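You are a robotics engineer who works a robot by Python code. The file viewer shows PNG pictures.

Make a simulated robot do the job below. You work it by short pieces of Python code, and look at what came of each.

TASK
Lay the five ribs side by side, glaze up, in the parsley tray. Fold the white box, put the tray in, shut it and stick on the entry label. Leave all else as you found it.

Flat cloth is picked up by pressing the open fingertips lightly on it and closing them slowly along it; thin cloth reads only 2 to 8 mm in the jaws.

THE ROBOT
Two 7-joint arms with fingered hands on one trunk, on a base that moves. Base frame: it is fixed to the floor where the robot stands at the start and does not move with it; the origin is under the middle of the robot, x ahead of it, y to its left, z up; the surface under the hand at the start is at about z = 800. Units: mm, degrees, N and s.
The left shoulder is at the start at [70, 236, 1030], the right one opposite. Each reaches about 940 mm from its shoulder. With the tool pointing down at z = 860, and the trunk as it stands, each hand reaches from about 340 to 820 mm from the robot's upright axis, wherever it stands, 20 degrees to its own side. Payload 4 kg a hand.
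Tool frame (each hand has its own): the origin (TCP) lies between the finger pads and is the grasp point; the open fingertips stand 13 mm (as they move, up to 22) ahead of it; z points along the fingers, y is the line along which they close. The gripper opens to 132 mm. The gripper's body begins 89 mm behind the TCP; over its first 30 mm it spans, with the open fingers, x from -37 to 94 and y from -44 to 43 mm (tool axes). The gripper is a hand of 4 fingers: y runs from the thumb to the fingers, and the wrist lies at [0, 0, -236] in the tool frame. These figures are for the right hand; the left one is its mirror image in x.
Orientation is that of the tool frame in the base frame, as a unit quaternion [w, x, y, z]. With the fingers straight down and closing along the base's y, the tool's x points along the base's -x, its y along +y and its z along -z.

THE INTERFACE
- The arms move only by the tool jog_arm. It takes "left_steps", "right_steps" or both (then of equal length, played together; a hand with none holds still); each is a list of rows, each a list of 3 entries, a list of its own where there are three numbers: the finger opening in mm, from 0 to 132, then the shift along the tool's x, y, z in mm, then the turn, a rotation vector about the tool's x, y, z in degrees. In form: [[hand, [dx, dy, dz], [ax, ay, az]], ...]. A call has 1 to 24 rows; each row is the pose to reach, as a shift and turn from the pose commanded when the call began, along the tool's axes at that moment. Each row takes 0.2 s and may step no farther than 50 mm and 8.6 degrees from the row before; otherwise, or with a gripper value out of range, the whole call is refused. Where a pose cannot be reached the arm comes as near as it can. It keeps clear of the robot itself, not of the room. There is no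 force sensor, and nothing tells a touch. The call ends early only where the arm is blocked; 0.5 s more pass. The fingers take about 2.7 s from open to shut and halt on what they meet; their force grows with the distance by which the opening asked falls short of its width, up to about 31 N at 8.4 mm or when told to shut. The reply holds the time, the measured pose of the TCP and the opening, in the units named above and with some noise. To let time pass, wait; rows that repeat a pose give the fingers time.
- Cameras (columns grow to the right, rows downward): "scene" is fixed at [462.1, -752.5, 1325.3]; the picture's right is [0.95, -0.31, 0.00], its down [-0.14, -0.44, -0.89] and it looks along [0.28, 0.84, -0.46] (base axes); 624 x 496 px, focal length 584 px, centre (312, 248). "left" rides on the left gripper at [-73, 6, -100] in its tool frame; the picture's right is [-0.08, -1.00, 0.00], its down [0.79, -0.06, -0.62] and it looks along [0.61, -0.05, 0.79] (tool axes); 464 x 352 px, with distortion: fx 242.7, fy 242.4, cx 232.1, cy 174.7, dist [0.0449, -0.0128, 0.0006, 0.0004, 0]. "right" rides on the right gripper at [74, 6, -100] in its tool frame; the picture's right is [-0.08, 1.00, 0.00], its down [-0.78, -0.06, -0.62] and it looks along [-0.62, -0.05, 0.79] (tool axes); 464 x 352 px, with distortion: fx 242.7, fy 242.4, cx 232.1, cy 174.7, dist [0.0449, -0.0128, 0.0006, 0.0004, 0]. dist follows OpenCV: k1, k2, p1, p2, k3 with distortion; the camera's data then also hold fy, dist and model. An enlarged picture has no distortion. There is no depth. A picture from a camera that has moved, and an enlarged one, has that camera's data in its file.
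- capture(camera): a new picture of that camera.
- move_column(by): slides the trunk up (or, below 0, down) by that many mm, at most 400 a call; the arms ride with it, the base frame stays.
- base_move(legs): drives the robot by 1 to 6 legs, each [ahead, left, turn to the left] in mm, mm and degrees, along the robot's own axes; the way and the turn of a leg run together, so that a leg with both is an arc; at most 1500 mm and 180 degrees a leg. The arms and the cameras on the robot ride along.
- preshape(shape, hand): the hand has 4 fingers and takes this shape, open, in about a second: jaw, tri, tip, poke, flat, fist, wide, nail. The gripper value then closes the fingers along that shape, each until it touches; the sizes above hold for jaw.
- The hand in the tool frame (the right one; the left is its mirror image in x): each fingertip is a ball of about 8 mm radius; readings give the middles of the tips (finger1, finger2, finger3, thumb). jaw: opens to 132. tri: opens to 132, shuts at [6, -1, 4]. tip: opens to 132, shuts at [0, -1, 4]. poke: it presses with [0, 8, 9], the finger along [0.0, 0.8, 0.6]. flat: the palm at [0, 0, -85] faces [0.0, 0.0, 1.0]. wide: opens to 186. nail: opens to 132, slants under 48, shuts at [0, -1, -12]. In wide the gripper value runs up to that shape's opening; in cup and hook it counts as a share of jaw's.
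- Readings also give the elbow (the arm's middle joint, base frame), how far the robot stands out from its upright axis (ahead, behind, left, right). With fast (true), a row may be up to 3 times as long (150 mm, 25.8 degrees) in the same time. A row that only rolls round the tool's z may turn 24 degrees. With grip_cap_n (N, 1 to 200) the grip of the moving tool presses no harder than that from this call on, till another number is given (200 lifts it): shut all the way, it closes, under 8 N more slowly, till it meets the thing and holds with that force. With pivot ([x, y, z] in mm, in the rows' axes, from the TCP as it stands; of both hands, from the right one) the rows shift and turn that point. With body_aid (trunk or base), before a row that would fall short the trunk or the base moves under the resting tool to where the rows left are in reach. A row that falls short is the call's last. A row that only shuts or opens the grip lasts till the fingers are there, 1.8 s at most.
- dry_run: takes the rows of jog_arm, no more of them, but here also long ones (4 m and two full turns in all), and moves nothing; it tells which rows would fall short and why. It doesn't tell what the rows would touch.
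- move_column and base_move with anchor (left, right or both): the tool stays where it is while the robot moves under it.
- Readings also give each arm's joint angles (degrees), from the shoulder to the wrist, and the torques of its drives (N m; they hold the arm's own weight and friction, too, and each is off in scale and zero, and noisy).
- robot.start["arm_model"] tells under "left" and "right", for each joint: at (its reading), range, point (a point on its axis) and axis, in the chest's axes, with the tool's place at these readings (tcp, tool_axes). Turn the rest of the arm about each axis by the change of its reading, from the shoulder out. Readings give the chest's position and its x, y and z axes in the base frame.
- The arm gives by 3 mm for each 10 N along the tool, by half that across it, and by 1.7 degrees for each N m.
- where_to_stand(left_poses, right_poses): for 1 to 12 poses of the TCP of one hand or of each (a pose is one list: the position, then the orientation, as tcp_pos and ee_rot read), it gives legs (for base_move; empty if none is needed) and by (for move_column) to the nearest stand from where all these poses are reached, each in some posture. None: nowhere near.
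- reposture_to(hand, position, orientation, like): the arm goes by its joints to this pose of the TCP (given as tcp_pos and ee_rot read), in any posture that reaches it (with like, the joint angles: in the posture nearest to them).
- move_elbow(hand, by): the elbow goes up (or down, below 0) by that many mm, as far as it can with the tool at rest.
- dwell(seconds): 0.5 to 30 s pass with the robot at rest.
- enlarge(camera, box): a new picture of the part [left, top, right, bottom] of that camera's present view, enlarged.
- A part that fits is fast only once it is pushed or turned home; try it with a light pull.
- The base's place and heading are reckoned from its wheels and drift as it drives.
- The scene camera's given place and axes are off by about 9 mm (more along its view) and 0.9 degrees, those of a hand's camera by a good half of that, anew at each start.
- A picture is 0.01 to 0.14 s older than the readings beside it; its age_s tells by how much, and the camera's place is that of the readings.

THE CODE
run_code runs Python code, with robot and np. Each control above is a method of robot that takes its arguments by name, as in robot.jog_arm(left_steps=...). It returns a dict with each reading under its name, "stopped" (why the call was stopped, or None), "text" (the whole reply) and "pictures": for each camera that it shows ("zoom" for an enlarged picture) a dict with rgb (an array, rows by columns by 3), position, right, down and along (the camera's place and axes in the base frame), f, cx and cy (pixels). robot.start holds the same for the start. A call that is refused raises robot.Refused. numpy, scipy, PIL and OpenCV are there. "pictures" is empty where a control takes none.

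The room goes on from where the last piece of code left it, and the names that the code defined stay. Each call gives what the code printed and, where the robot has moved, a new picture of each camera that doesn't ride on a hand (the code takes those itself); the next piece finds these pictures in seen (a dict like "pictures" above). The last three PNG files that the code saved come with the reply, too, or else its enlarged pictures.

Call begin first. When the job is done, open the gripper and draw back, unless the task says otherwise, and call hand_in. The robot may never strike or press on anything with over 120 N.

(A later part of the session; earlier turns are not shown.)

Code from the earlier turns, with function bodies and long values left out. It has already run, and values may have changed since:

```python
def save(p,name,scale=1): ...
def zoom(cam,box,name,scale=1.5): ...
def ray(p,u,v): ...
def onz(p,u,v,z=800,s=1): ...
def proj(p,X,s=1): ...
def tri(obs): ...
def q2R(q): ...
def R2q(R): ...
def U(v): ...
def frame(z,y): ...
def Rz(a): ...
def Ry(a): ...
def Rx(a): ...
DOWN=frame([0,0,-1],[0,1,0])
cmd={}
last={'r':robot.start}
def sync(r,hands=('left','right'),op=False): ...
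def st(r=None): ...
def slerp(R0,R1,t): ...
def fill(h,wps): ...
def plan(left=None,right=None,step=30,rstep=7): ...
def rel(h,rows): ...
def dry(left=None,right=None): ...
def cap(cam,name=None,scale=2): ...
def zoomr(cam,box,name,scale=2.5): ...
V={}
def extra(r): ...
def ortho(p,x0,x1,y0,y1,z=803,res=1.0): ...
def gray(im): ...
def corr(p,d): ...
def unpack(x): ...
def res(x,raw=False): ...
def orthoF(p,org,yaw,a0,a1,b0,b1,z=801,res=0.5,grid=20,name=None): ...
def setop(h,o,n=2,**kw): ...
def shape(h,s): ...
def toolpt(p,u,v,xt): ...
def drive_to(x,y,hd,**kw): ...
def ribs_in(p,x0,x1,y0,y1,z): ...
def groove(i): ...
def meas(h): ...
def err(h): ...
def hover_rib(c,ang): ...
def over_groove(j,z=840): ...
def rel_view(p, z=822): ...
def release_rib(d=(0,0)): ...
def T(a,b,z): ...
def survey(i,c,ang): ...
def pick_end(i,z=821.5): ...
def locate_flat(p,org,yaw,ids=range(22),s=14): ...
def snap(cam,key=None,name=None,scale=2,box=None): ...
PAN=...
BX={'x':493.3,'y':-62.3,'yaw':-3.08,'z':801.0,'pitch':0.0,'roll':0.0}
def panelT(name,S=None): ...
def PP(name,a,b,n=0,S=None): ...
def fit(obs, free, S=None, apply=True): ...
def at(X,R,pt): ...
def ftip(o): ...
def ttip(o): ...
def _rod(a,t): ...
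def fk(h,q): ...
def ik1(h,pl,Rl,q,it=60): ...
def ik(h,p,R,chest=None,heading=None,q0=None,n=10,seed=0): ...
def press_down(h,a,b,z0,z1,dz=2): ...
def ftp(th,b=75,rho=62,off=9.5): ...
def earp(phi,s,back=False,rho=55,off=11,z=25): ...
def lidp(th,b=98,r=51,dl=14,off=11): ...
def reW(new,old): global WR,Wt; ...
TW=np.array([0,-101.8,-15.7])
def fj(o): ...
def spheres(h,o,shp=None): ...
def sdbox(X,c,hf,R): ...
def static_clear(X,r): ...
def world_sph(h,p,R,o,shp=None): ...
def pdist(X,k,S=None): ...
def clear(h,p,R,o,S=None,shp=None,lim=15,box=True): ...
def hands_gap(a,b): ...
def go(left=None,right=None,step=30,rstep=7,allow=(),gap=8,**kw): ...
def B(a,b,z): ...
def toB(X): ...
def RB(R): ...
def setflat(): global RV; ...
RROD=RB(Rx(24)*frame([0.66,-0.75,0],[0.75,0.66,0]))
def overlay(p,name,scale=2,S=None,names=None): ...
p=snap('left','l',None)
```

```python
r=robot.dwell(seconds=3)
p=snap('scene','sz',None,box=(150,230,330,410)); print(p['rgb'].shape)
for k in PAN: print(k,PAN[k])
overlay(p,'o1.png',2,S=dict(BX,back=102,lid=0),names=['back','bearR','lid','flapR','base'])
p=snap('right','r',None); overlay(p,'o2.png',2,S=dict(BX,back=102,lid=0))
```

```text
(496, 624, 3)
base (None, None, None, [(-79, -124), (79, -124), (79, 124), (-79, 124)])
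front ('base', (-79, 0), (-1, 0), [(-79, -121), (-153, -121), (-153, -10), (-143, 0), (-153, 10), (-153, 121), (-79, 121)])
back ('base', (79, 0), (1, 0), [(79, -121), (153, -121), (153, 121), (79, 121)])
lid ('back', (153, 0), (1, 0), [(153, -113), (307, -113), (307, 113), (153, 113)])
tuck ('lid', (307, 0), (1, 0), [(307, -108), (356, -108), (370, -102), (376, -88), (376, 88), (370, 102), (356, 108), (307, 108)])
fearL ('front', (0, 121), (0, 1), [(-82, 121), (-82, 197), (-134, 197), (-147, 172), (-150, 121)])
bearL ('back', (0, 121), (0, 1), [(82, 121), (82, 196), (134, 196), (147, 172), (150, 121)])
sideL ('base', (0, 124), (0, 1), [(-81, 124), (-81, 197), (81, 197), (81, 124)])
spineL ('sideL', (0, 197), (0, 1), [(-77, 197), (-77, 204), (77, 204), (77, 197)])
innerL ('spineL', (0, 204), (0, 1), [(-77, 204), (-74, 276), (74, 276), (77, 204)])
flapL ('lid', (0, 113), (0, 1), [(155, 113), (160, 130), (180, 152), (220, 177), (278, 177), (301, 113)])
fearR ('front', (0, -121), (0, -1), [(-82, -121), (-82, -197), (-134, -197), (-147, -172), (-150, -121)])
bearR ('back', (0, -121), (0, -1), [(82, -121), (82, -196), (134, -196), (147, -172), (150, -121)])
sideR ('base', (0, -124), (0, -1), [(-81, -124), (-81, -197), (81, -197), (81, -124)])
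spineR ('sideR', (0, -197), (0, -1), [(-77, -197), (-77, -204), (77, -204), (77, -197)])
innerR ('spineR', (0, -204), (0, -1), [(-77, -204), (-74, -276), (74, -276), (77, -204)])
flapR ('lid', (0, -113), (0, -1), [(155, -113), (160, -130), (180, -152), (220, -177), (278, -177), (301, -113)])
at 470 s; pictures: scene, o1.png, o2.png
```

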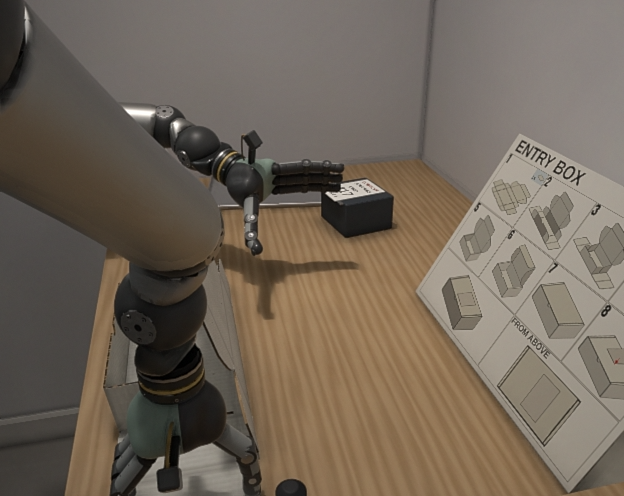

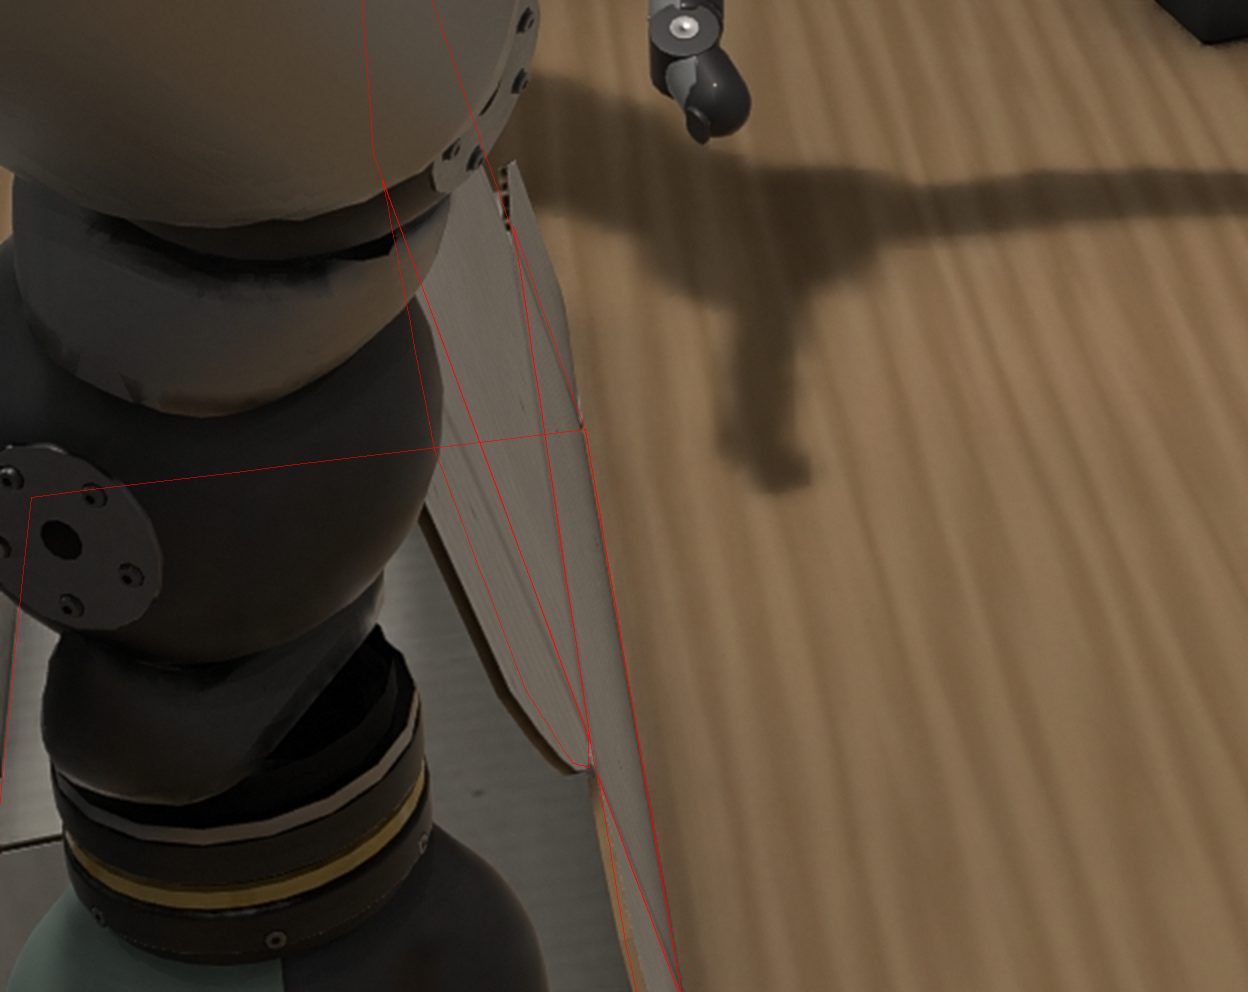

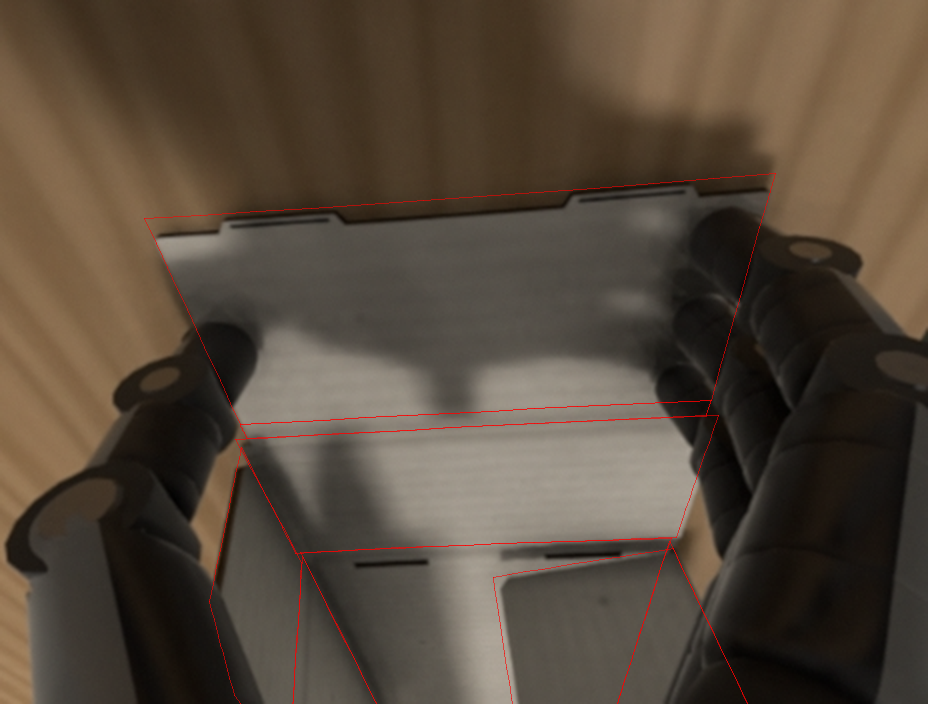

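```python
BX.update(back=102,lid=2)
TH=ttip(110)
def earcheck(h,s,Rf,wall,verbose=False,z=25,rho=55):
    worst={}
    for phi in range(-15,140,8):
        S=dict(BX,back=wall); S['bearL' if s>0 else 'bearR']=max(phi,0)
        R=Rf(phi); X=earp(phi,s,True,z=z,rho=rho)
        c=clear(h,at(X,R,TH),R,110,S=S,shp='jaw',lim=25)
        for k,(d,nm) in c.items():
            if k in ('table','base') : k='floor'
            if d<worst.get(k,(99,))[0]: worst[k]=(d,nm,phi)
    return worst
for yaw in (35,45,55):
  for tilt in (10,20):
    R=RB(Rx(-tilt)*Rz(yaw)*DOWN)
    print(yaw,tilt,np.round(R.apply([0,0,1]),2))
    for wall in (92,102): print('   ',wall,earcheck('left',1,lambda p:R,wall))
```

```text
35 10 [-0.02 -0.17 -0.98]
    92 {'floor': (-3, 'fT', -15), 'bearL': (-1, 't1', 1), 'sideL': (-3, 'fT', 129), 'innerL': (-5, 'fT', 57), 'flapL': (19, 'body', -15), 'spineL': (-5, 'fT', 137), 'fearL': (20, 'tT', 105)}
    102 {'floor': (-3, 'fT', -15), 'bearL': (-6, 't2', 137), 'sideL': (-3, 'fT', 129), 'innerL': (-5, 'fT', 57), 'flapL': (-2, 'wrist', 137), 'spineL': (-5, 'fT', 137), 'fearL': (20, 'tT', 105), 'back': (22, 't1', 137), 'lid': (21, 't1', 137), 'tuck': (20, 'wrist', 137)}
35 20 [-0.04 -0.34 -0.94]
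    92 {'floor': (-22, 'fT', -15), 'bearL': (-1, 't1', 1), 'sideL': (-9, 'f2', 121), 'innerL': (-10, 'f2', 65), 'spineL': (-9, 'f2', 113), 'fearL': (20, 'tT', 105)}
    102 {'floor': (-22, 'fT', -15), 'bearL': (-5, 't2', 137), 'sideL': (-9, 'f2', 121), 'innerL': (-10, 'f2', 65), 'spineL': (-9, 'f2', 113), 'fearL': (20, 'tT', 105), 'flapL': (6, 'wrist', 137), 'back': (23, 't1', 137), 'lid': (22, 't1', 137)}
45 10 [-0.02 -0.17 -0.98]
    92 {'floor': (-1, 'fT', -15), 'bearL': (-1, 't1', 1), 'sideL': (-3, 'fT', 129), 'innerL': (-3, 'fT', -15), 'flapL': (14, 'body', -15), 'spineL': (-3, 'fT', 121), 'fearL': (20, 'tT', 105)}
    102 {'floor': (-1, 'fT', -15), 'bearL': (-6, 't2', 137), 'sideL': (-3, 'fT', 129), 'innerL': (-3, 'fT', -15), 'flapL': (5, 'wrist', 137), 'spineL': (-3, 'fT', 121), 'fearL': (20, 'tT', 105), 'tuck': (16, 'wrist', 137), 'back': (23, 't1', 137), 'lid': (22, 't1', 137)}
45 20 [-0.04 -0.34 -0.94]
    92 {'floor': (-19, 'fT', -15), 'bearL': (-1, 't1', 1), 'sideL': (-9, 'fT', 121), 'innerL': (-9, 'fT', -15), 'spineL': (-8, 'f2', 105), 'fearL': (20, 'tT', 105)}
    102 {'floor': (-19, 'fT', -15), 'bearL': (-5, 't2', 137), 'sideL': (-9, 'fT', 121), 'innerL': (-9, 'fT', -15), 'spineL': (-8, 'f2', 105), 'fearL': (20, 'tT', 105), 'flapL': (10, 'wrist', 137), 'back': (23, 't1', 137), 'lid': (23, 't1', 137)}
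55 10 [-0.02 -0.17 -0.98]
    92 {'floor': (2, 'fT', -15), 'bearL': (-2, 't1', 1), 'sideL': (-1, 'fT', 121), 'spineL': (-1, 'fT', 113), 'innerL': (-1, 'fT', -15), 'flapL': (8, 'body', -15), 'fearL': (10, 'fT', 137), 'front': (11, 'fT', 137)}
    102 {'floor': (2, 'fT', -15), 'bearL': (-6, 't2', 137), 'sideL': (-1, 'fT', 121), 'spineL': (-1, 'fT', 113), 'innerL': (-1, 'fT', -15), 'flapL': (3, 'body', -15), 'fearL': (10, 'fT', 137), 'front': (11, 'fT', 137), 'tuck': (12, 'wrist', 137), 'back': (23, 't1', 137), 'lid': (21, 'wrist', 137)}
55 20 [-0.04 -0.34 -0.94]
    92 {'floor': (-14, 'fT', -15), 'bearL': (-1, 't1', 1), 'sideL': (-10, 'fT', 113), 'spineL': (-9, 'f2', 113), 'innerL': (-10, 'fT', -15), 'fearL': (8, 'fT', 137), 'front': (9, 'fT', 137)}
    102 {'floor': (-14, 'fT', -15), 'bearL': (-5, 't2', 137), 'sideL': (-10, 'fT', 113), 'spineL': (-9, 'f2', 113), 'innerL': (-10, 'fT', -15), 'flapL': (14, 'wrist', 137), 'fearL': (8, 'fT', 137), 'front': (9, 'fT', 137), 'back': (23, 't1', 137), 'lid': (23, 't1', 137)}
at 470 s; pictures: none, as the robot has not moved
```

```python
RE=RB(Ry(-4)*Rx(-10)*Rz(42)*DOWN); print(np.round(RE.apply([0,0,1]),2))
for wall in (92,102): print('   ',wall,earcheck('left',1,lambda p:RE,wall,z=38,rho=52))
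print(np.round(RROD.as_matrix(),2)); print(np.degrees((RE*RROD.inv()).magnitude()))
p0=at(earp(-15,1,True,z=38,rho=52),RE,TH); print(p0, ik('left',p0,RE)[:4])
p1=at(earp(137,1,True,z=38,rho=52),RE,TH); print(p1, ik('left',p1,RE)[:4])
```

```text
[ 0.05 -0.18 -0.98]
    92 {'floor': (7, 'fT', -15), 'bearL': (-2, 't1', 1), 'innerL': (4, 'fT', -15), 'flapL': (14, 'body', -15), 'spineL': (4, 'fT', 137), 'sideL': (5, 'fT', 137), 'fearL': (23, 't1', 113)}
    102 {'floor': (7, 'fT', -15), 'bearL': (-7, 't2', 137), 'innerL': (4, 'fT', -15), 'flapL': (10, 'body', -15), 'spineL': (4, 'fT', 137), 'sideL': (5, 'fT', 137), 'fearL': (23, 't1', 113), 'lid': (20, 't1', 137), 'back': (22, 't1', 137), 'tuck': (24, 'wrist', 137)}
[[ 0.05  0.82  0.58]
 [ 0.4   0.51 -0.76]
 [-0.91  0.27 -0.31]]
118.74762686879986
[589.957 138.064 831.616] [([62, 44, -96, 89, -54, -13, -103], 30, [416, 392, 1263]), ([6, -7, 2, 92, 34, -96, 92], 16, [231, 144, 1054]), ([5, -11, 14, 93, -9, -95, 124], 12, [223, 129, 1054])]
[513.737  68.572 831.616] [([64, 40, -104, 102, -52, -23, -88], 32, [429, 373, 1261]), ([-6, -6, -12, 104, 37, -95, 102], 17, [158, 149, 1046]), ([-8, -10, -2, 105, 1, -94, 127], 13, [143, 128, 1050])]
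at 470 s; pictures: none, as the robot has not moved
```

```python
pc=cmd['left'][0]
go(left=[(pc+[0,120,20],RROD),((700,340,1020),RROD)])
shape('left','jaw')
print(ik('left',(640,380,1040),RE)[:3])
```

```text
left [ 699.6  339.2 1019.9] err [-0.4 -0.8 -0.1] rerr [-0.2 -0.1 -0.1] open 185.6 q [13, 51, -1, 64, -65, 30, 89] elb [259, 454, 1188]
right [ 478.  -307.6  816.6] err [ 1.2  0.5 11.6] rerr [0.  0.3 0.2] open 109.9 q [77, 42, -125, 102, -49, -17, -30] elb [392, -508, 1312]
t 473.3 base [83.5, -42.7, -3.2] chest [82.3, -39.3, 1392.7]
[([111, 5, 130, 86, 61, 20, -50], 17, [494, 226, 1496]), ([103, 65, -118, 84, -68, 16, -121], 16, [351, 483, 1419])]
at 474 s; pictures: scene
```

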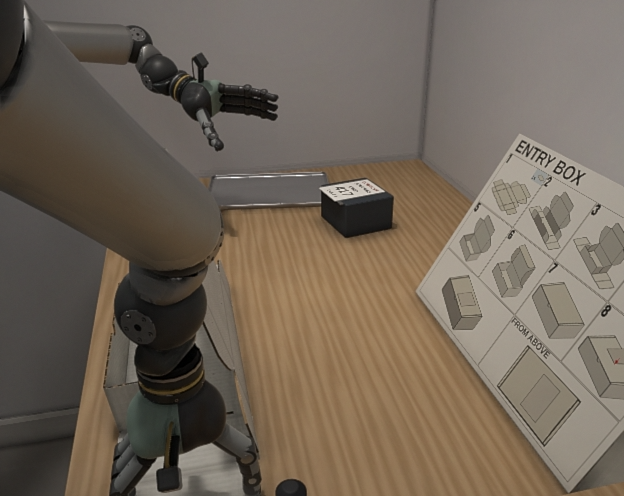

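```python
tp=(620,330,980); sol=ik('left',tp,RE); print(sol[:3])
like=[s for s in sol if s[0][2]<-60][0][0]
r=robot.reposture_to(hand='left',position=list(map(float,tp)),orientation=list(map(float,R2q(RE))),like=like); last['r']=r
print(extra(r)); sync(r,['left']); st(r)
```

```text
[([91, 64, -112, 91, -62, 8, -115], 22, [356, 481, 1387]), ([104, -3, 131, 92, 60, 9, -48], 16, [505, 180, 1456])]
[]
left [621.  330.7 978.7] err [0. 0. 0.] rerr [0. 0. 0.] open 131.8 q [91, 65, -110, 92, -63, 7, -115] elb [352, 485, 1384]
right [ 478.5 -307.1  815.7] err [ 1.7  1.  10.7] rerr [-0.2  0.4  0.1] open 110.0 q [76, 42, -124, 102, -50, -18, -30] elb [391, -508, 1309]
t 478.8 base [83.5, -42.7, -3.2] chest [83.7, -40.6, 1392.6]
at 479 s; pictures: scene
```

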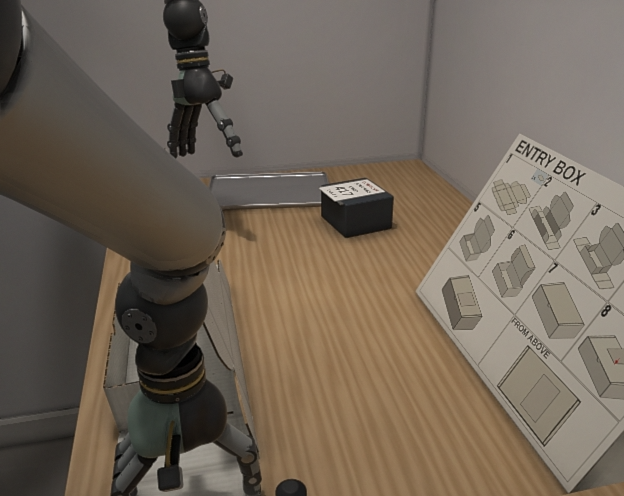

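```python
pa=at(B(105,215,45),RE,TH)
go(left=[(pa+[0,30,60],RE,110),(pa,RE,110)])
p=snap('left','l',None); overlay(p,'o1.png',2)
```

```text
left [595.3 183.6 840.5] err [-2.  -0.5  1.9] rerr [0.  0.1 0.1] open 109.7 q [72, 48, -110, 90, -48, -6, -102] elb [418, 409, 1304]
right [ 478.9 -307.   815.9] err [ 2.1  1.1 10.9] rerr [-0.1  0.3  0.1] open 109.9 q [76, 42, -123, 102, -50, -18, -30] elb [391, -508, 1309]
t 480.9 base [83.5, -42.7, -3.2] chest [83.8, -41.1, 1392.6]
at 481 s; pictures: scene, o1.png
```

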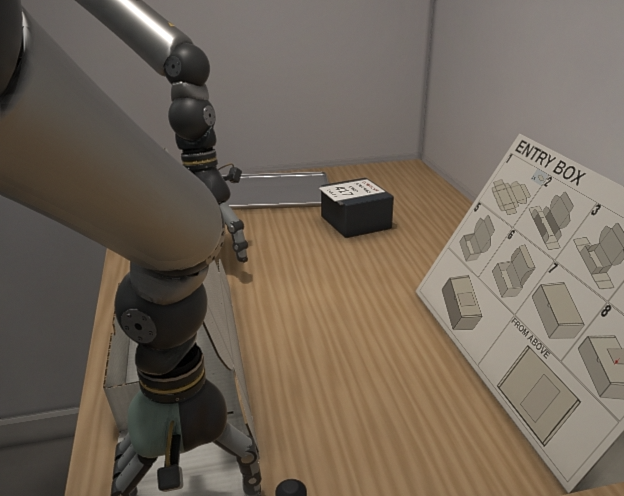

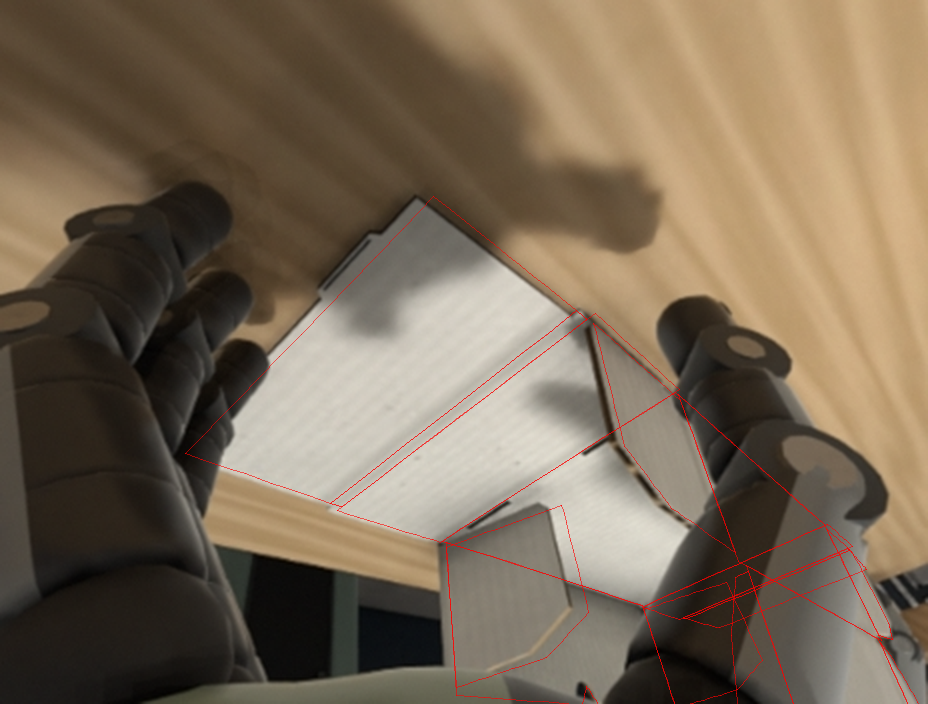

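```python
pl=V['l']; pr=snap('right','r',None)
fit([(pl,2,'innerL',74,276,416,197),(pl,2,'innerL',-77,204,331,511),(pl,2,'base',-79,124,440,543),(pr,2,'innerR',74,-276,158,236),(pr,2,'innerR',-74,-276,767,190)],['x','y','yaw'])
overlay(pl,'o1.png',2); overlay(pr,'o2.png',2)
```

```text
{'x': 504.6, 'y': -65.2, 'yaw': -6.2} res [-0.9 -2.  -4.9 -3.7 -2.  -1.  -2.6 -0.5  1.9 -2.3]
at 481 s; pictures: o1.png, o2.png
```

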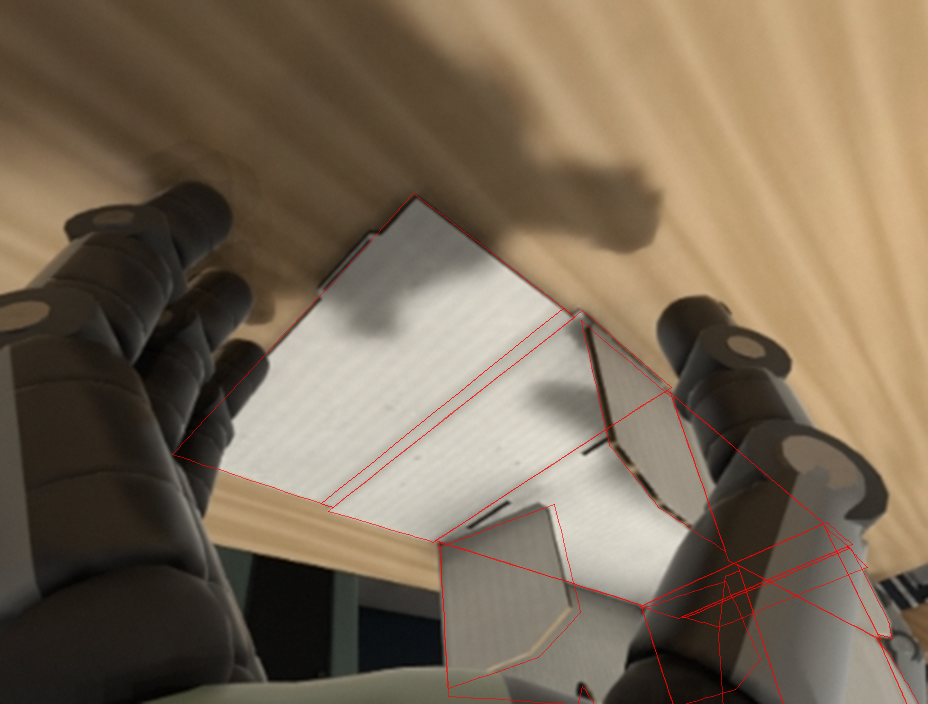

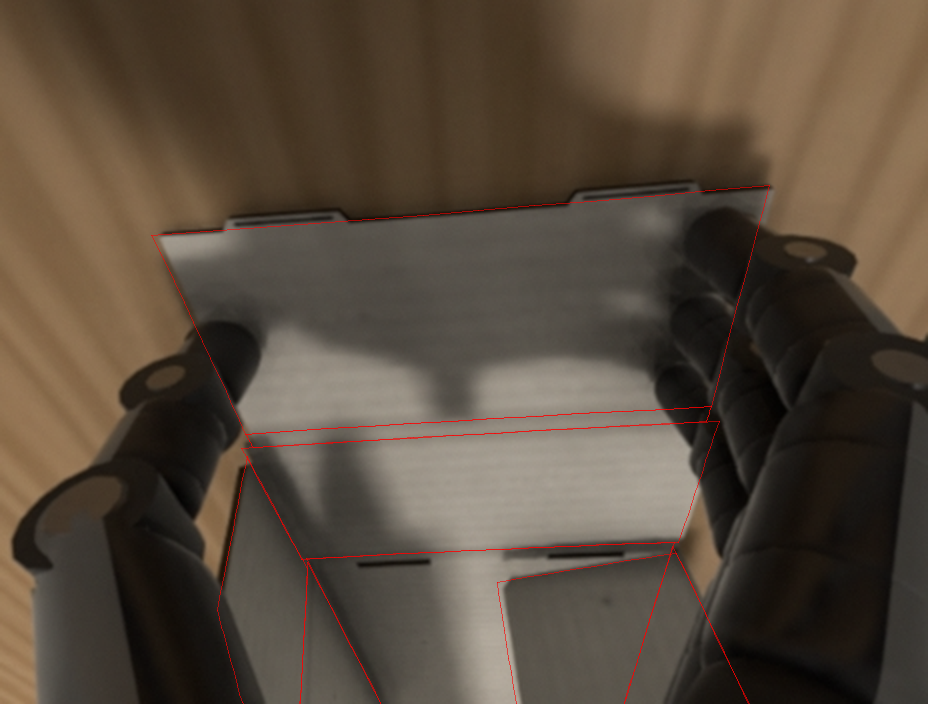

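```python
setflat()
RE=RB(Ry(-4)*Rx(-10)*Rz(42)*DOWN)
ep=lambda phi,s=1,R=None:(at(earp(phi,s,True,z=36,rho=52),R or RE,TH),R or RE,110)
go(left=[ep(f) for f in (-15,0,15,30,45,60,75,90)],step=14)
p=snap('left','l',None); overlay(p,'o1.png',2,S=dict(BX,back=94,bearL=90))
```

```text
left [509.9 122.4 832.8] err [1.5 7.1 3.2] rerr [-0.9 -0.4  1.4] open 109.9 q [68, 47, -111, 106, -45, -20, -90] elb [411, 411, 1284]
right [ 475.  -306.7  815.1] err [-1.8  1.4 10.1] rerr [-0.1  0.1  1. ] open 113.1 q [76, 42, -124, 102, -49, -18, -31] elb [390, -508, 1311]
t 483.6 base [83.4, -42.5, -3.2] chest [83.8, -39.7, 1391.3]
at 484 s; pictures: scene, o1.png
```

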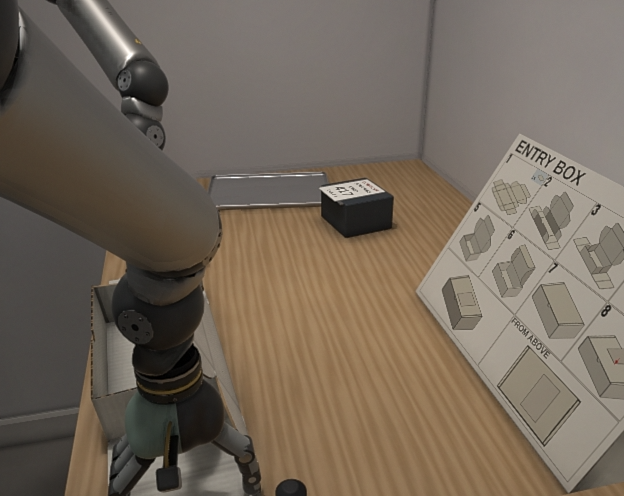

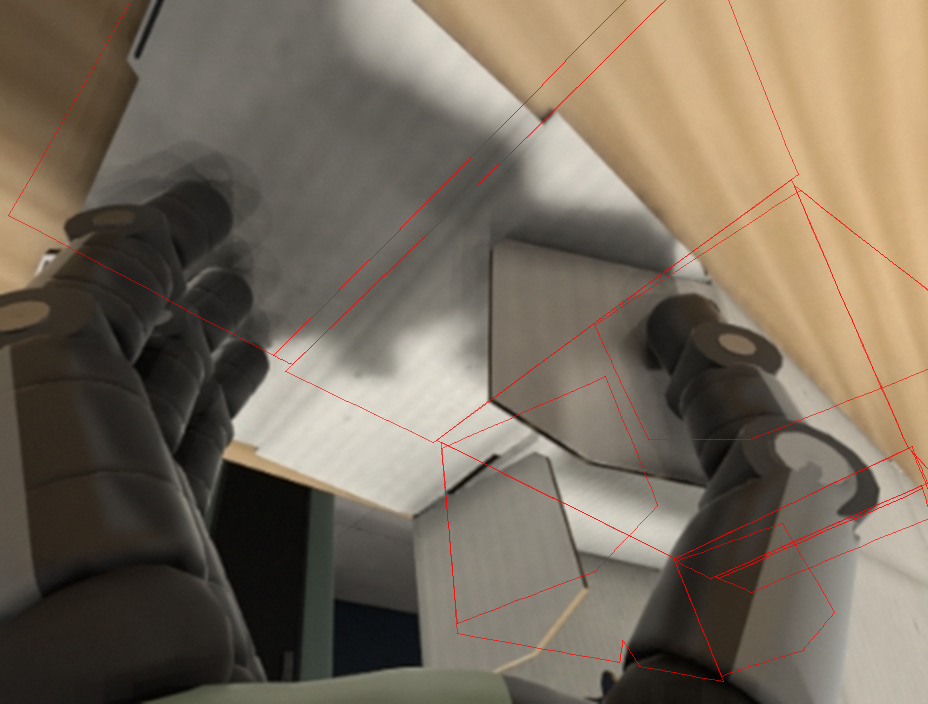

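```python
go(left=[ep(f) for f in (75,60,45)]+[(at(B(85,205,50),RE,TH),RE,110)],step=20)
p=snap('left','l',None); overlay(p,'o1.png',2)
p=snap('right','r',None); overlay(p,'o2.png',2)
```

```text
left [574.  181.2 843.9] err [ 0.1 -0.5  0.3] rerr [-0.1  0.1 -0. ] open 110.6 q [72, 50, -110, 96, -48, -9, -100] elb [409, 425, 1308]
right [ 477.6 -306.7  815.3] err [ 0.8  1.4 10.3] rerr [0.  0.  0.5] open 109.1 q [76, 42, -124, 102, -49, -18, -30] elb [390, -508, 1311]
t 485.3 base [83.5, -42.6, -3.2] chest [82.4, -40.5, 1391.3]
at 485 s; pictures: scene, o1.png, o2.png
```

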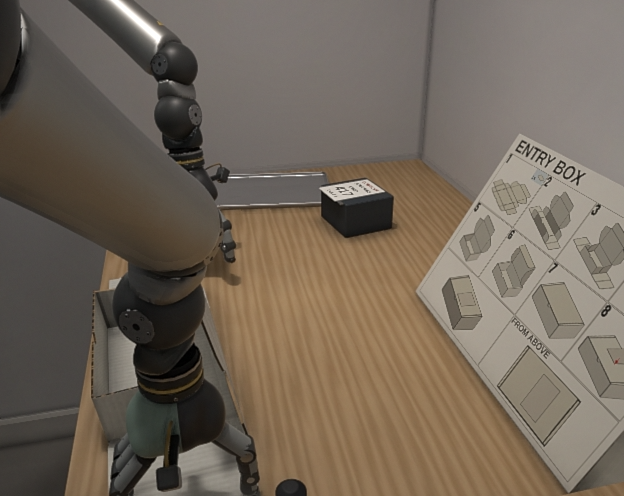

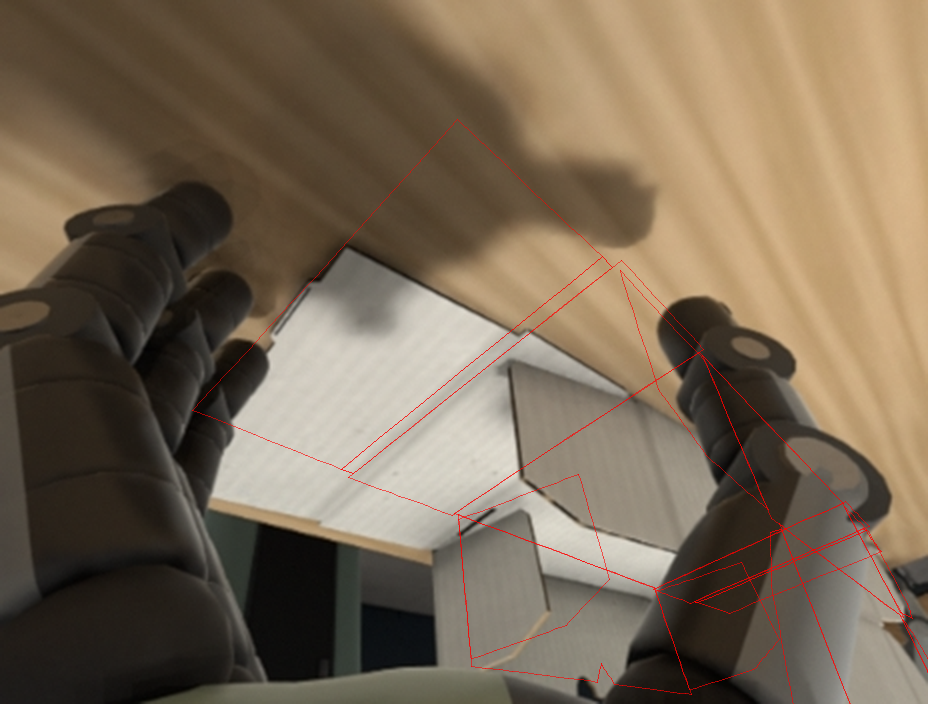

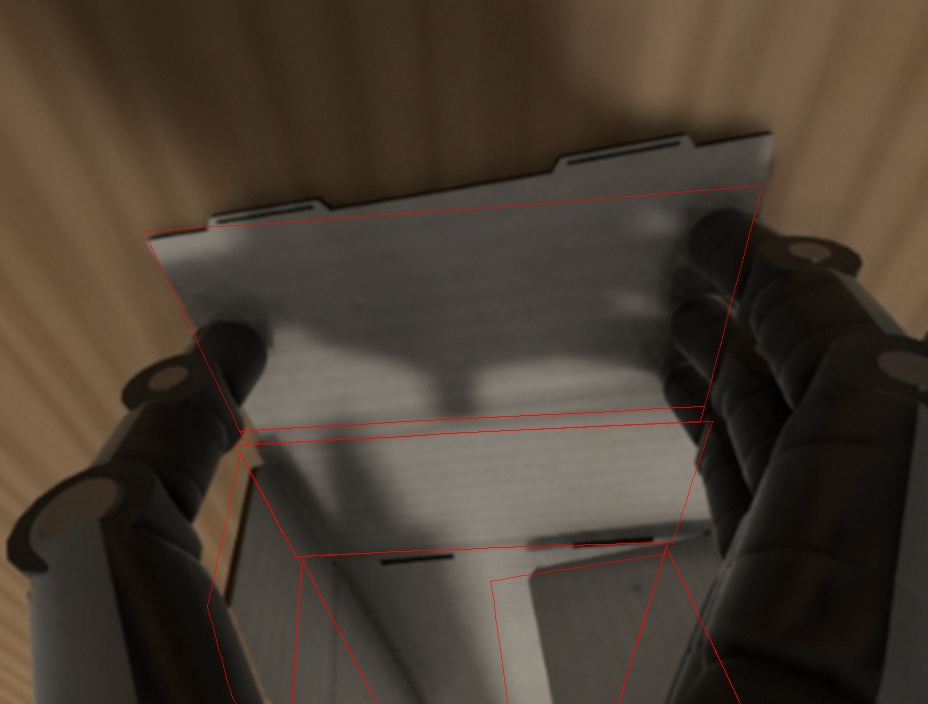

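```python
pl=V['l']; pr=V['r']
fit([(pl,2,'innerL',74,276,347,245),(pl,2,'innerL',-77,204,321,523),(pl,2,'base',-79,124,432,548),(pr,2,'innerR',74,-276,148,240),(pr,2,'innerR',-74,-276,772,132)],['x','y','yaw'])
fit([(pl,2,'bearL',82,196,509,362),(pl,2,'bearL',134,196,521,479),(pl,2,'bearL',147,172,582,524)],['back','bearL'])
setflat()
overlay(pl,'o1.png',2)
def lidin(th,b=80,r=65,dl=0,off=11): return lidp(th,b,r,dl,-off)
for yaw in (45,70,90):
  for tl in (15,25):
    R=RB(Ry(-tl)*Rx(-10)*Rz(yaw)*DOWN); worst={}
    for th,dl in ((110,2),(102,2),(90,-5),(75,-10),(58,-15)):
        S=dict(BX,back=min(th,102),lid=dl)
        for k,(d,nm) in clear('left',at(lidin(th,dl=dl),R,TH),R,110,S=S,lim=25).items():
            if d<worst.get(k,(99,))[0]: worst[k]=(d,nm,th)
    print(yaw,tl,worst, ik('left',at(lidin(102),R,TH),R,q0=last['r']['left joints'] if 'left joints' in last['r'] else None,n=6)[:2])
```

```text
{'x': 479.3, 'y': -68.7, 'yaw': -0.8} res [-0.  -0.2 -3.8 -2.1 -1.1 -0.8 -1.4 -0.7  0.5 -0.6]
{'back': 100.3, 'bearL': 10.9} res [-1.5 -0.8  0.3 -0.7 -0.   0.4]
45 15 {'front': (25, 'fT', 110), 'lid': (2, 't2', 102), 'fearL': (24, 'fT', 110), 'flapL': (14, 't0', 102), 'tuck': (22, 'body', 102), 'bearL': (12, 'fT', 58)} [([73, 43, -109, 126, -56, -40, -62], 18, [434, 389, 1303]), ([-13, 9, -28, 127, 42, -94, 125], 17, [116, 235, 1049])]
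45 25 {'lid': (2, 'tT', 58), 'fearL': (23, 'fT', 110), 'flapL': (21, 't1', 102), 'bearL': (-1, 'fT', 58)} [([56, 48, -97, 128, -50, -58, -78], 16, [386, 413, 1245]), ([-24, 2, -22, 129, 31, -77, 123], 15, [52, 198, 1061])]
70 15 {'front': (5, 'fT', 110), 'lid': (2, 't2', 102), 'fearL': (8, 'fT', 110), 'flapL': (17, 't1', 102)} [([-7, 17, -42, 127, 54, -94, 152], 17, [147, 272, 1053]), ([75, 37, -112, 127, -58, -42, -29], 17, [455, 359, 1304])]
70 25 {'front': (-8, 'fT', 110), 'lid': (2, 'tT', 58), 'fearL': (-9, 'fT', 110), 'flapL': (22, 't1', 102)} [([-20, 8, -35, 128, 52, -76, 140], 16, [73, 223, 1057]), ([-12, 24, -25, 128, -44, -76, -120], 16, [132, 319, 1070])]
90 15 {'front': (11, 'fT', 110), 'lid': (2, 't2', 102), 'fearL': (21, 'fT', 110), 'flapL': (19, 't1', 102)} [([77, 31, -114, 126, -59, -42, -3], 18, [473, 328, 1312]), ([-19, 0, -17, 128, -18, -93, -146], 16, [78, 184, 1054])]
90 25 {'front': (-2, 'fT', 110), 'lid': (2, 'tT', 58), 'fearL': (4, 'fT', 90), 'flapL': (23, 't1', 102)} [([65, 34, -108, 127, -60, -60, -10], 17, [444, 343, 1254]), ([-8, 26, -33, 128, -36, -79, -101], 16, [150, 326, 1071])]
at 485 s; pictures: o1.png
```

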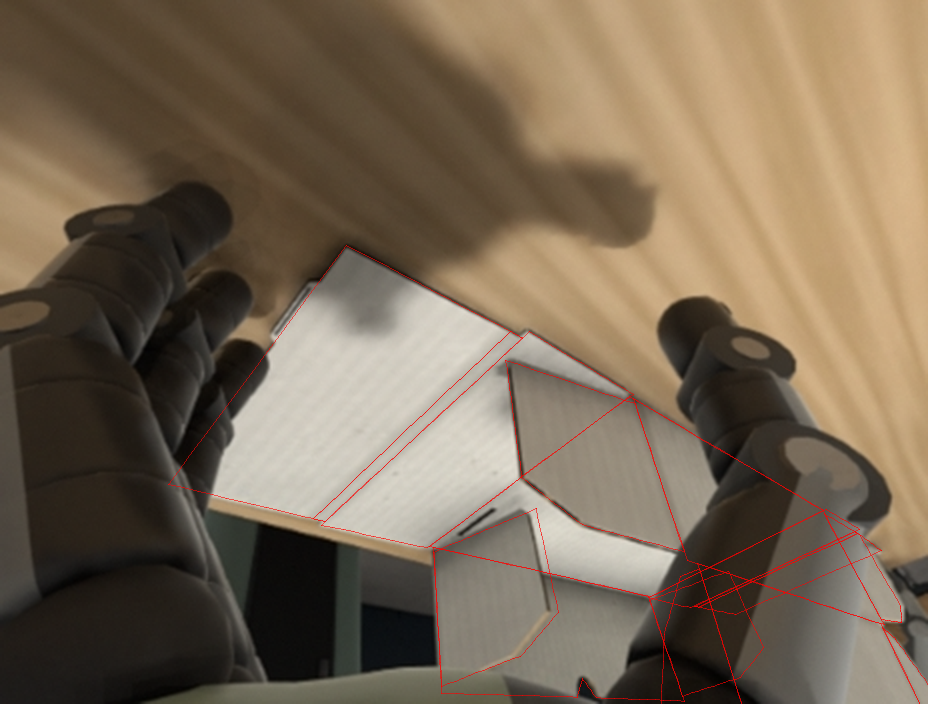

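```python
R=RB(Ry(-15)*Rx(-10)*Rz(45)*DOWN); RL_=R
def pathclear(h,wps,S=None,lim=12,shp=None):
    rows=plan(**{h:wps},step=15)[h]; worst={}
    for i,(p,R_,o) in enumerate(rows):
        for k,(d,nm) in clear(h,p,R_,o,S=S,lim=lim,shp=shp).items():
            if d<worst.get(k,(99,))[0]: worst[k]=(d,nm,i)
    print('path',len(rows),worst); return worst
w=[(at(B(105,240,110),RE,TH),RE,110),(at(B(10,235,140),R,TH),R),(at(B(10,80,135),R,TH),R)]
wc=pathclear('left',w)
if not wc:
    go(left=w)
    go(left=[(at(lidin(t,dl=d),R,TH),R) for t,d in ((100,2),(92,-3),(84,-7),(76,-11),(68,-14),(62,-16))],step=14)
    p=snap('left','l',None); overlay(p,'o1.png',2,S=dict(BX,back=62,lid=-16))
    p=snap('scene','s',None); overlay(p,'o2.png',2,S=dict(BX,back=62,lid=-16))
```

```text
path 24 {}
left [447.   55.8 923. ] err [-1.  -1.6  2.6] rerr [-0.   0.1 -0.2] open 110.6 q [72, 42, -110, 131, -59, -44, -57] elb [437, 389, 1300]
right [ 477.6 -306.6  815.3] err [ 0.8  1.5 10.3] rerr [-0.2  0.1  0.4] open 109.7 q [76, 42, -124, 102, -50, -18, -30] elb [391, -507, 1310]
t 489.0 base [83.5, -42.7, -3.2] chest [83.0, -42.5, 1392.7]
left [587.5  55.8 906.3] err [-1.5  0.4  1.2] rerr [ 0.1  0.2 -0.1] open 110.1 q [75, 39, -106, 107, -52, -28, -75] elb [449, 370, 1310]
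right [ 477.6 -306.6  815.3] err [ 0.8  1.5 10.3] rerr [-0.2  0.1  0.4] open 109.8 q [76, 42, -124, 102, -50, -18, -30] elb [390, -508, 1308]
t 491.9 base [83.5, -42.6, -3.2] chest [82.1, -41.4, 1393.1]
at 492 s; pictures: scene, o1.png, o2.png
```

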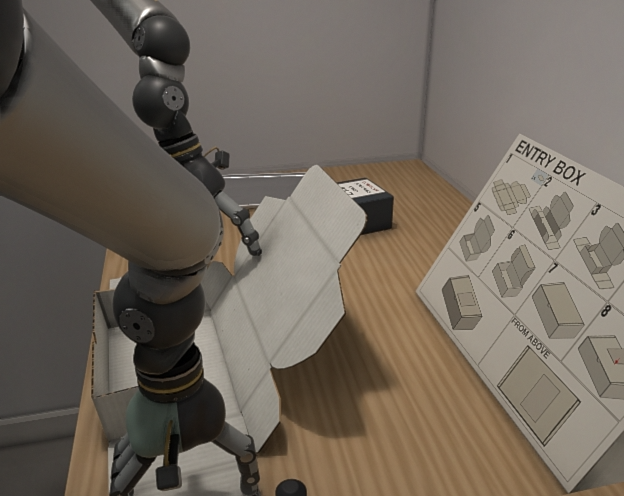

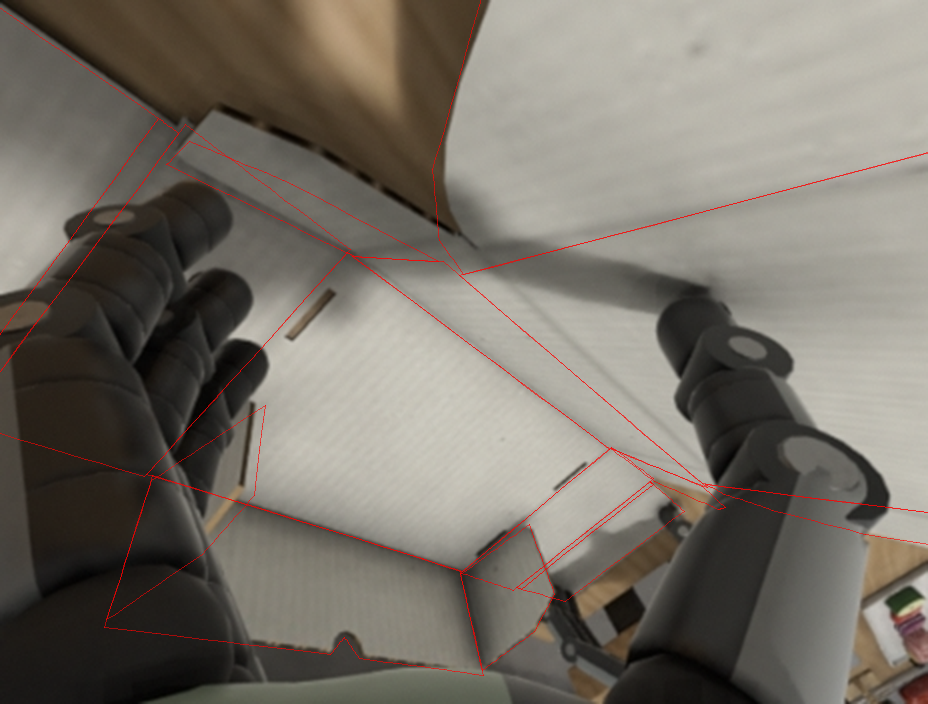

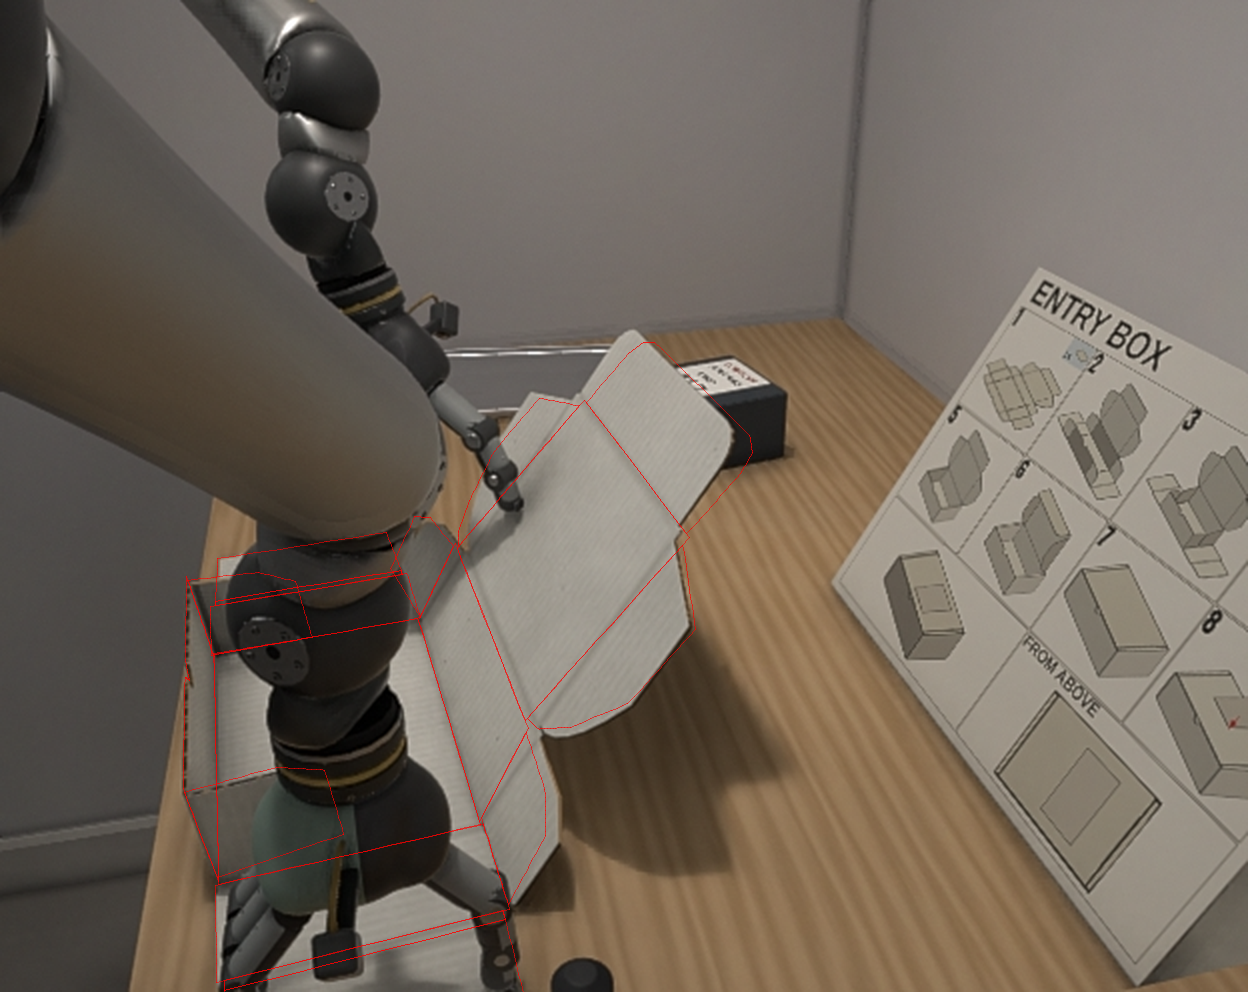

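```python
go(left=[(at(lidin(t,dl=d),R,TH),R) for t,d in ((70,-12),(80,-7),(90,-2),(104,2))],step=16)
r=robot.dwell(seconds=3)
p=snap('left','l',None); overlay(p,'o1.png',2,S=dict(BX,back=88,lid=0))
p=snap('scene','s',None); overlay(p,'o2.png',2,S=dict(BX,back=88,lid=0))
```

```text
left [469.4  56.3 918.2] err [-1.2 -0.7  1.6] rerr [-0.   0.1 -0. ] open 110.1 q [72, 43, -109, 127, -57, -42, -61] elb [437, 387, 1299]
right [ 477.6 -306.6  815.3] err [ 0.8  1.5 10.3] rerr [-0.2  0.2  0.4] open 109.8 q [76, 42, -124, 102, -50, -18, -30] elb [390, -509, 1310]
t 494.1 base [83.5, -42.6, -3.2] chest [82.6, -41.4, 1393.7]
at 497 s; pictures: scene, o1.png, o2.png
```

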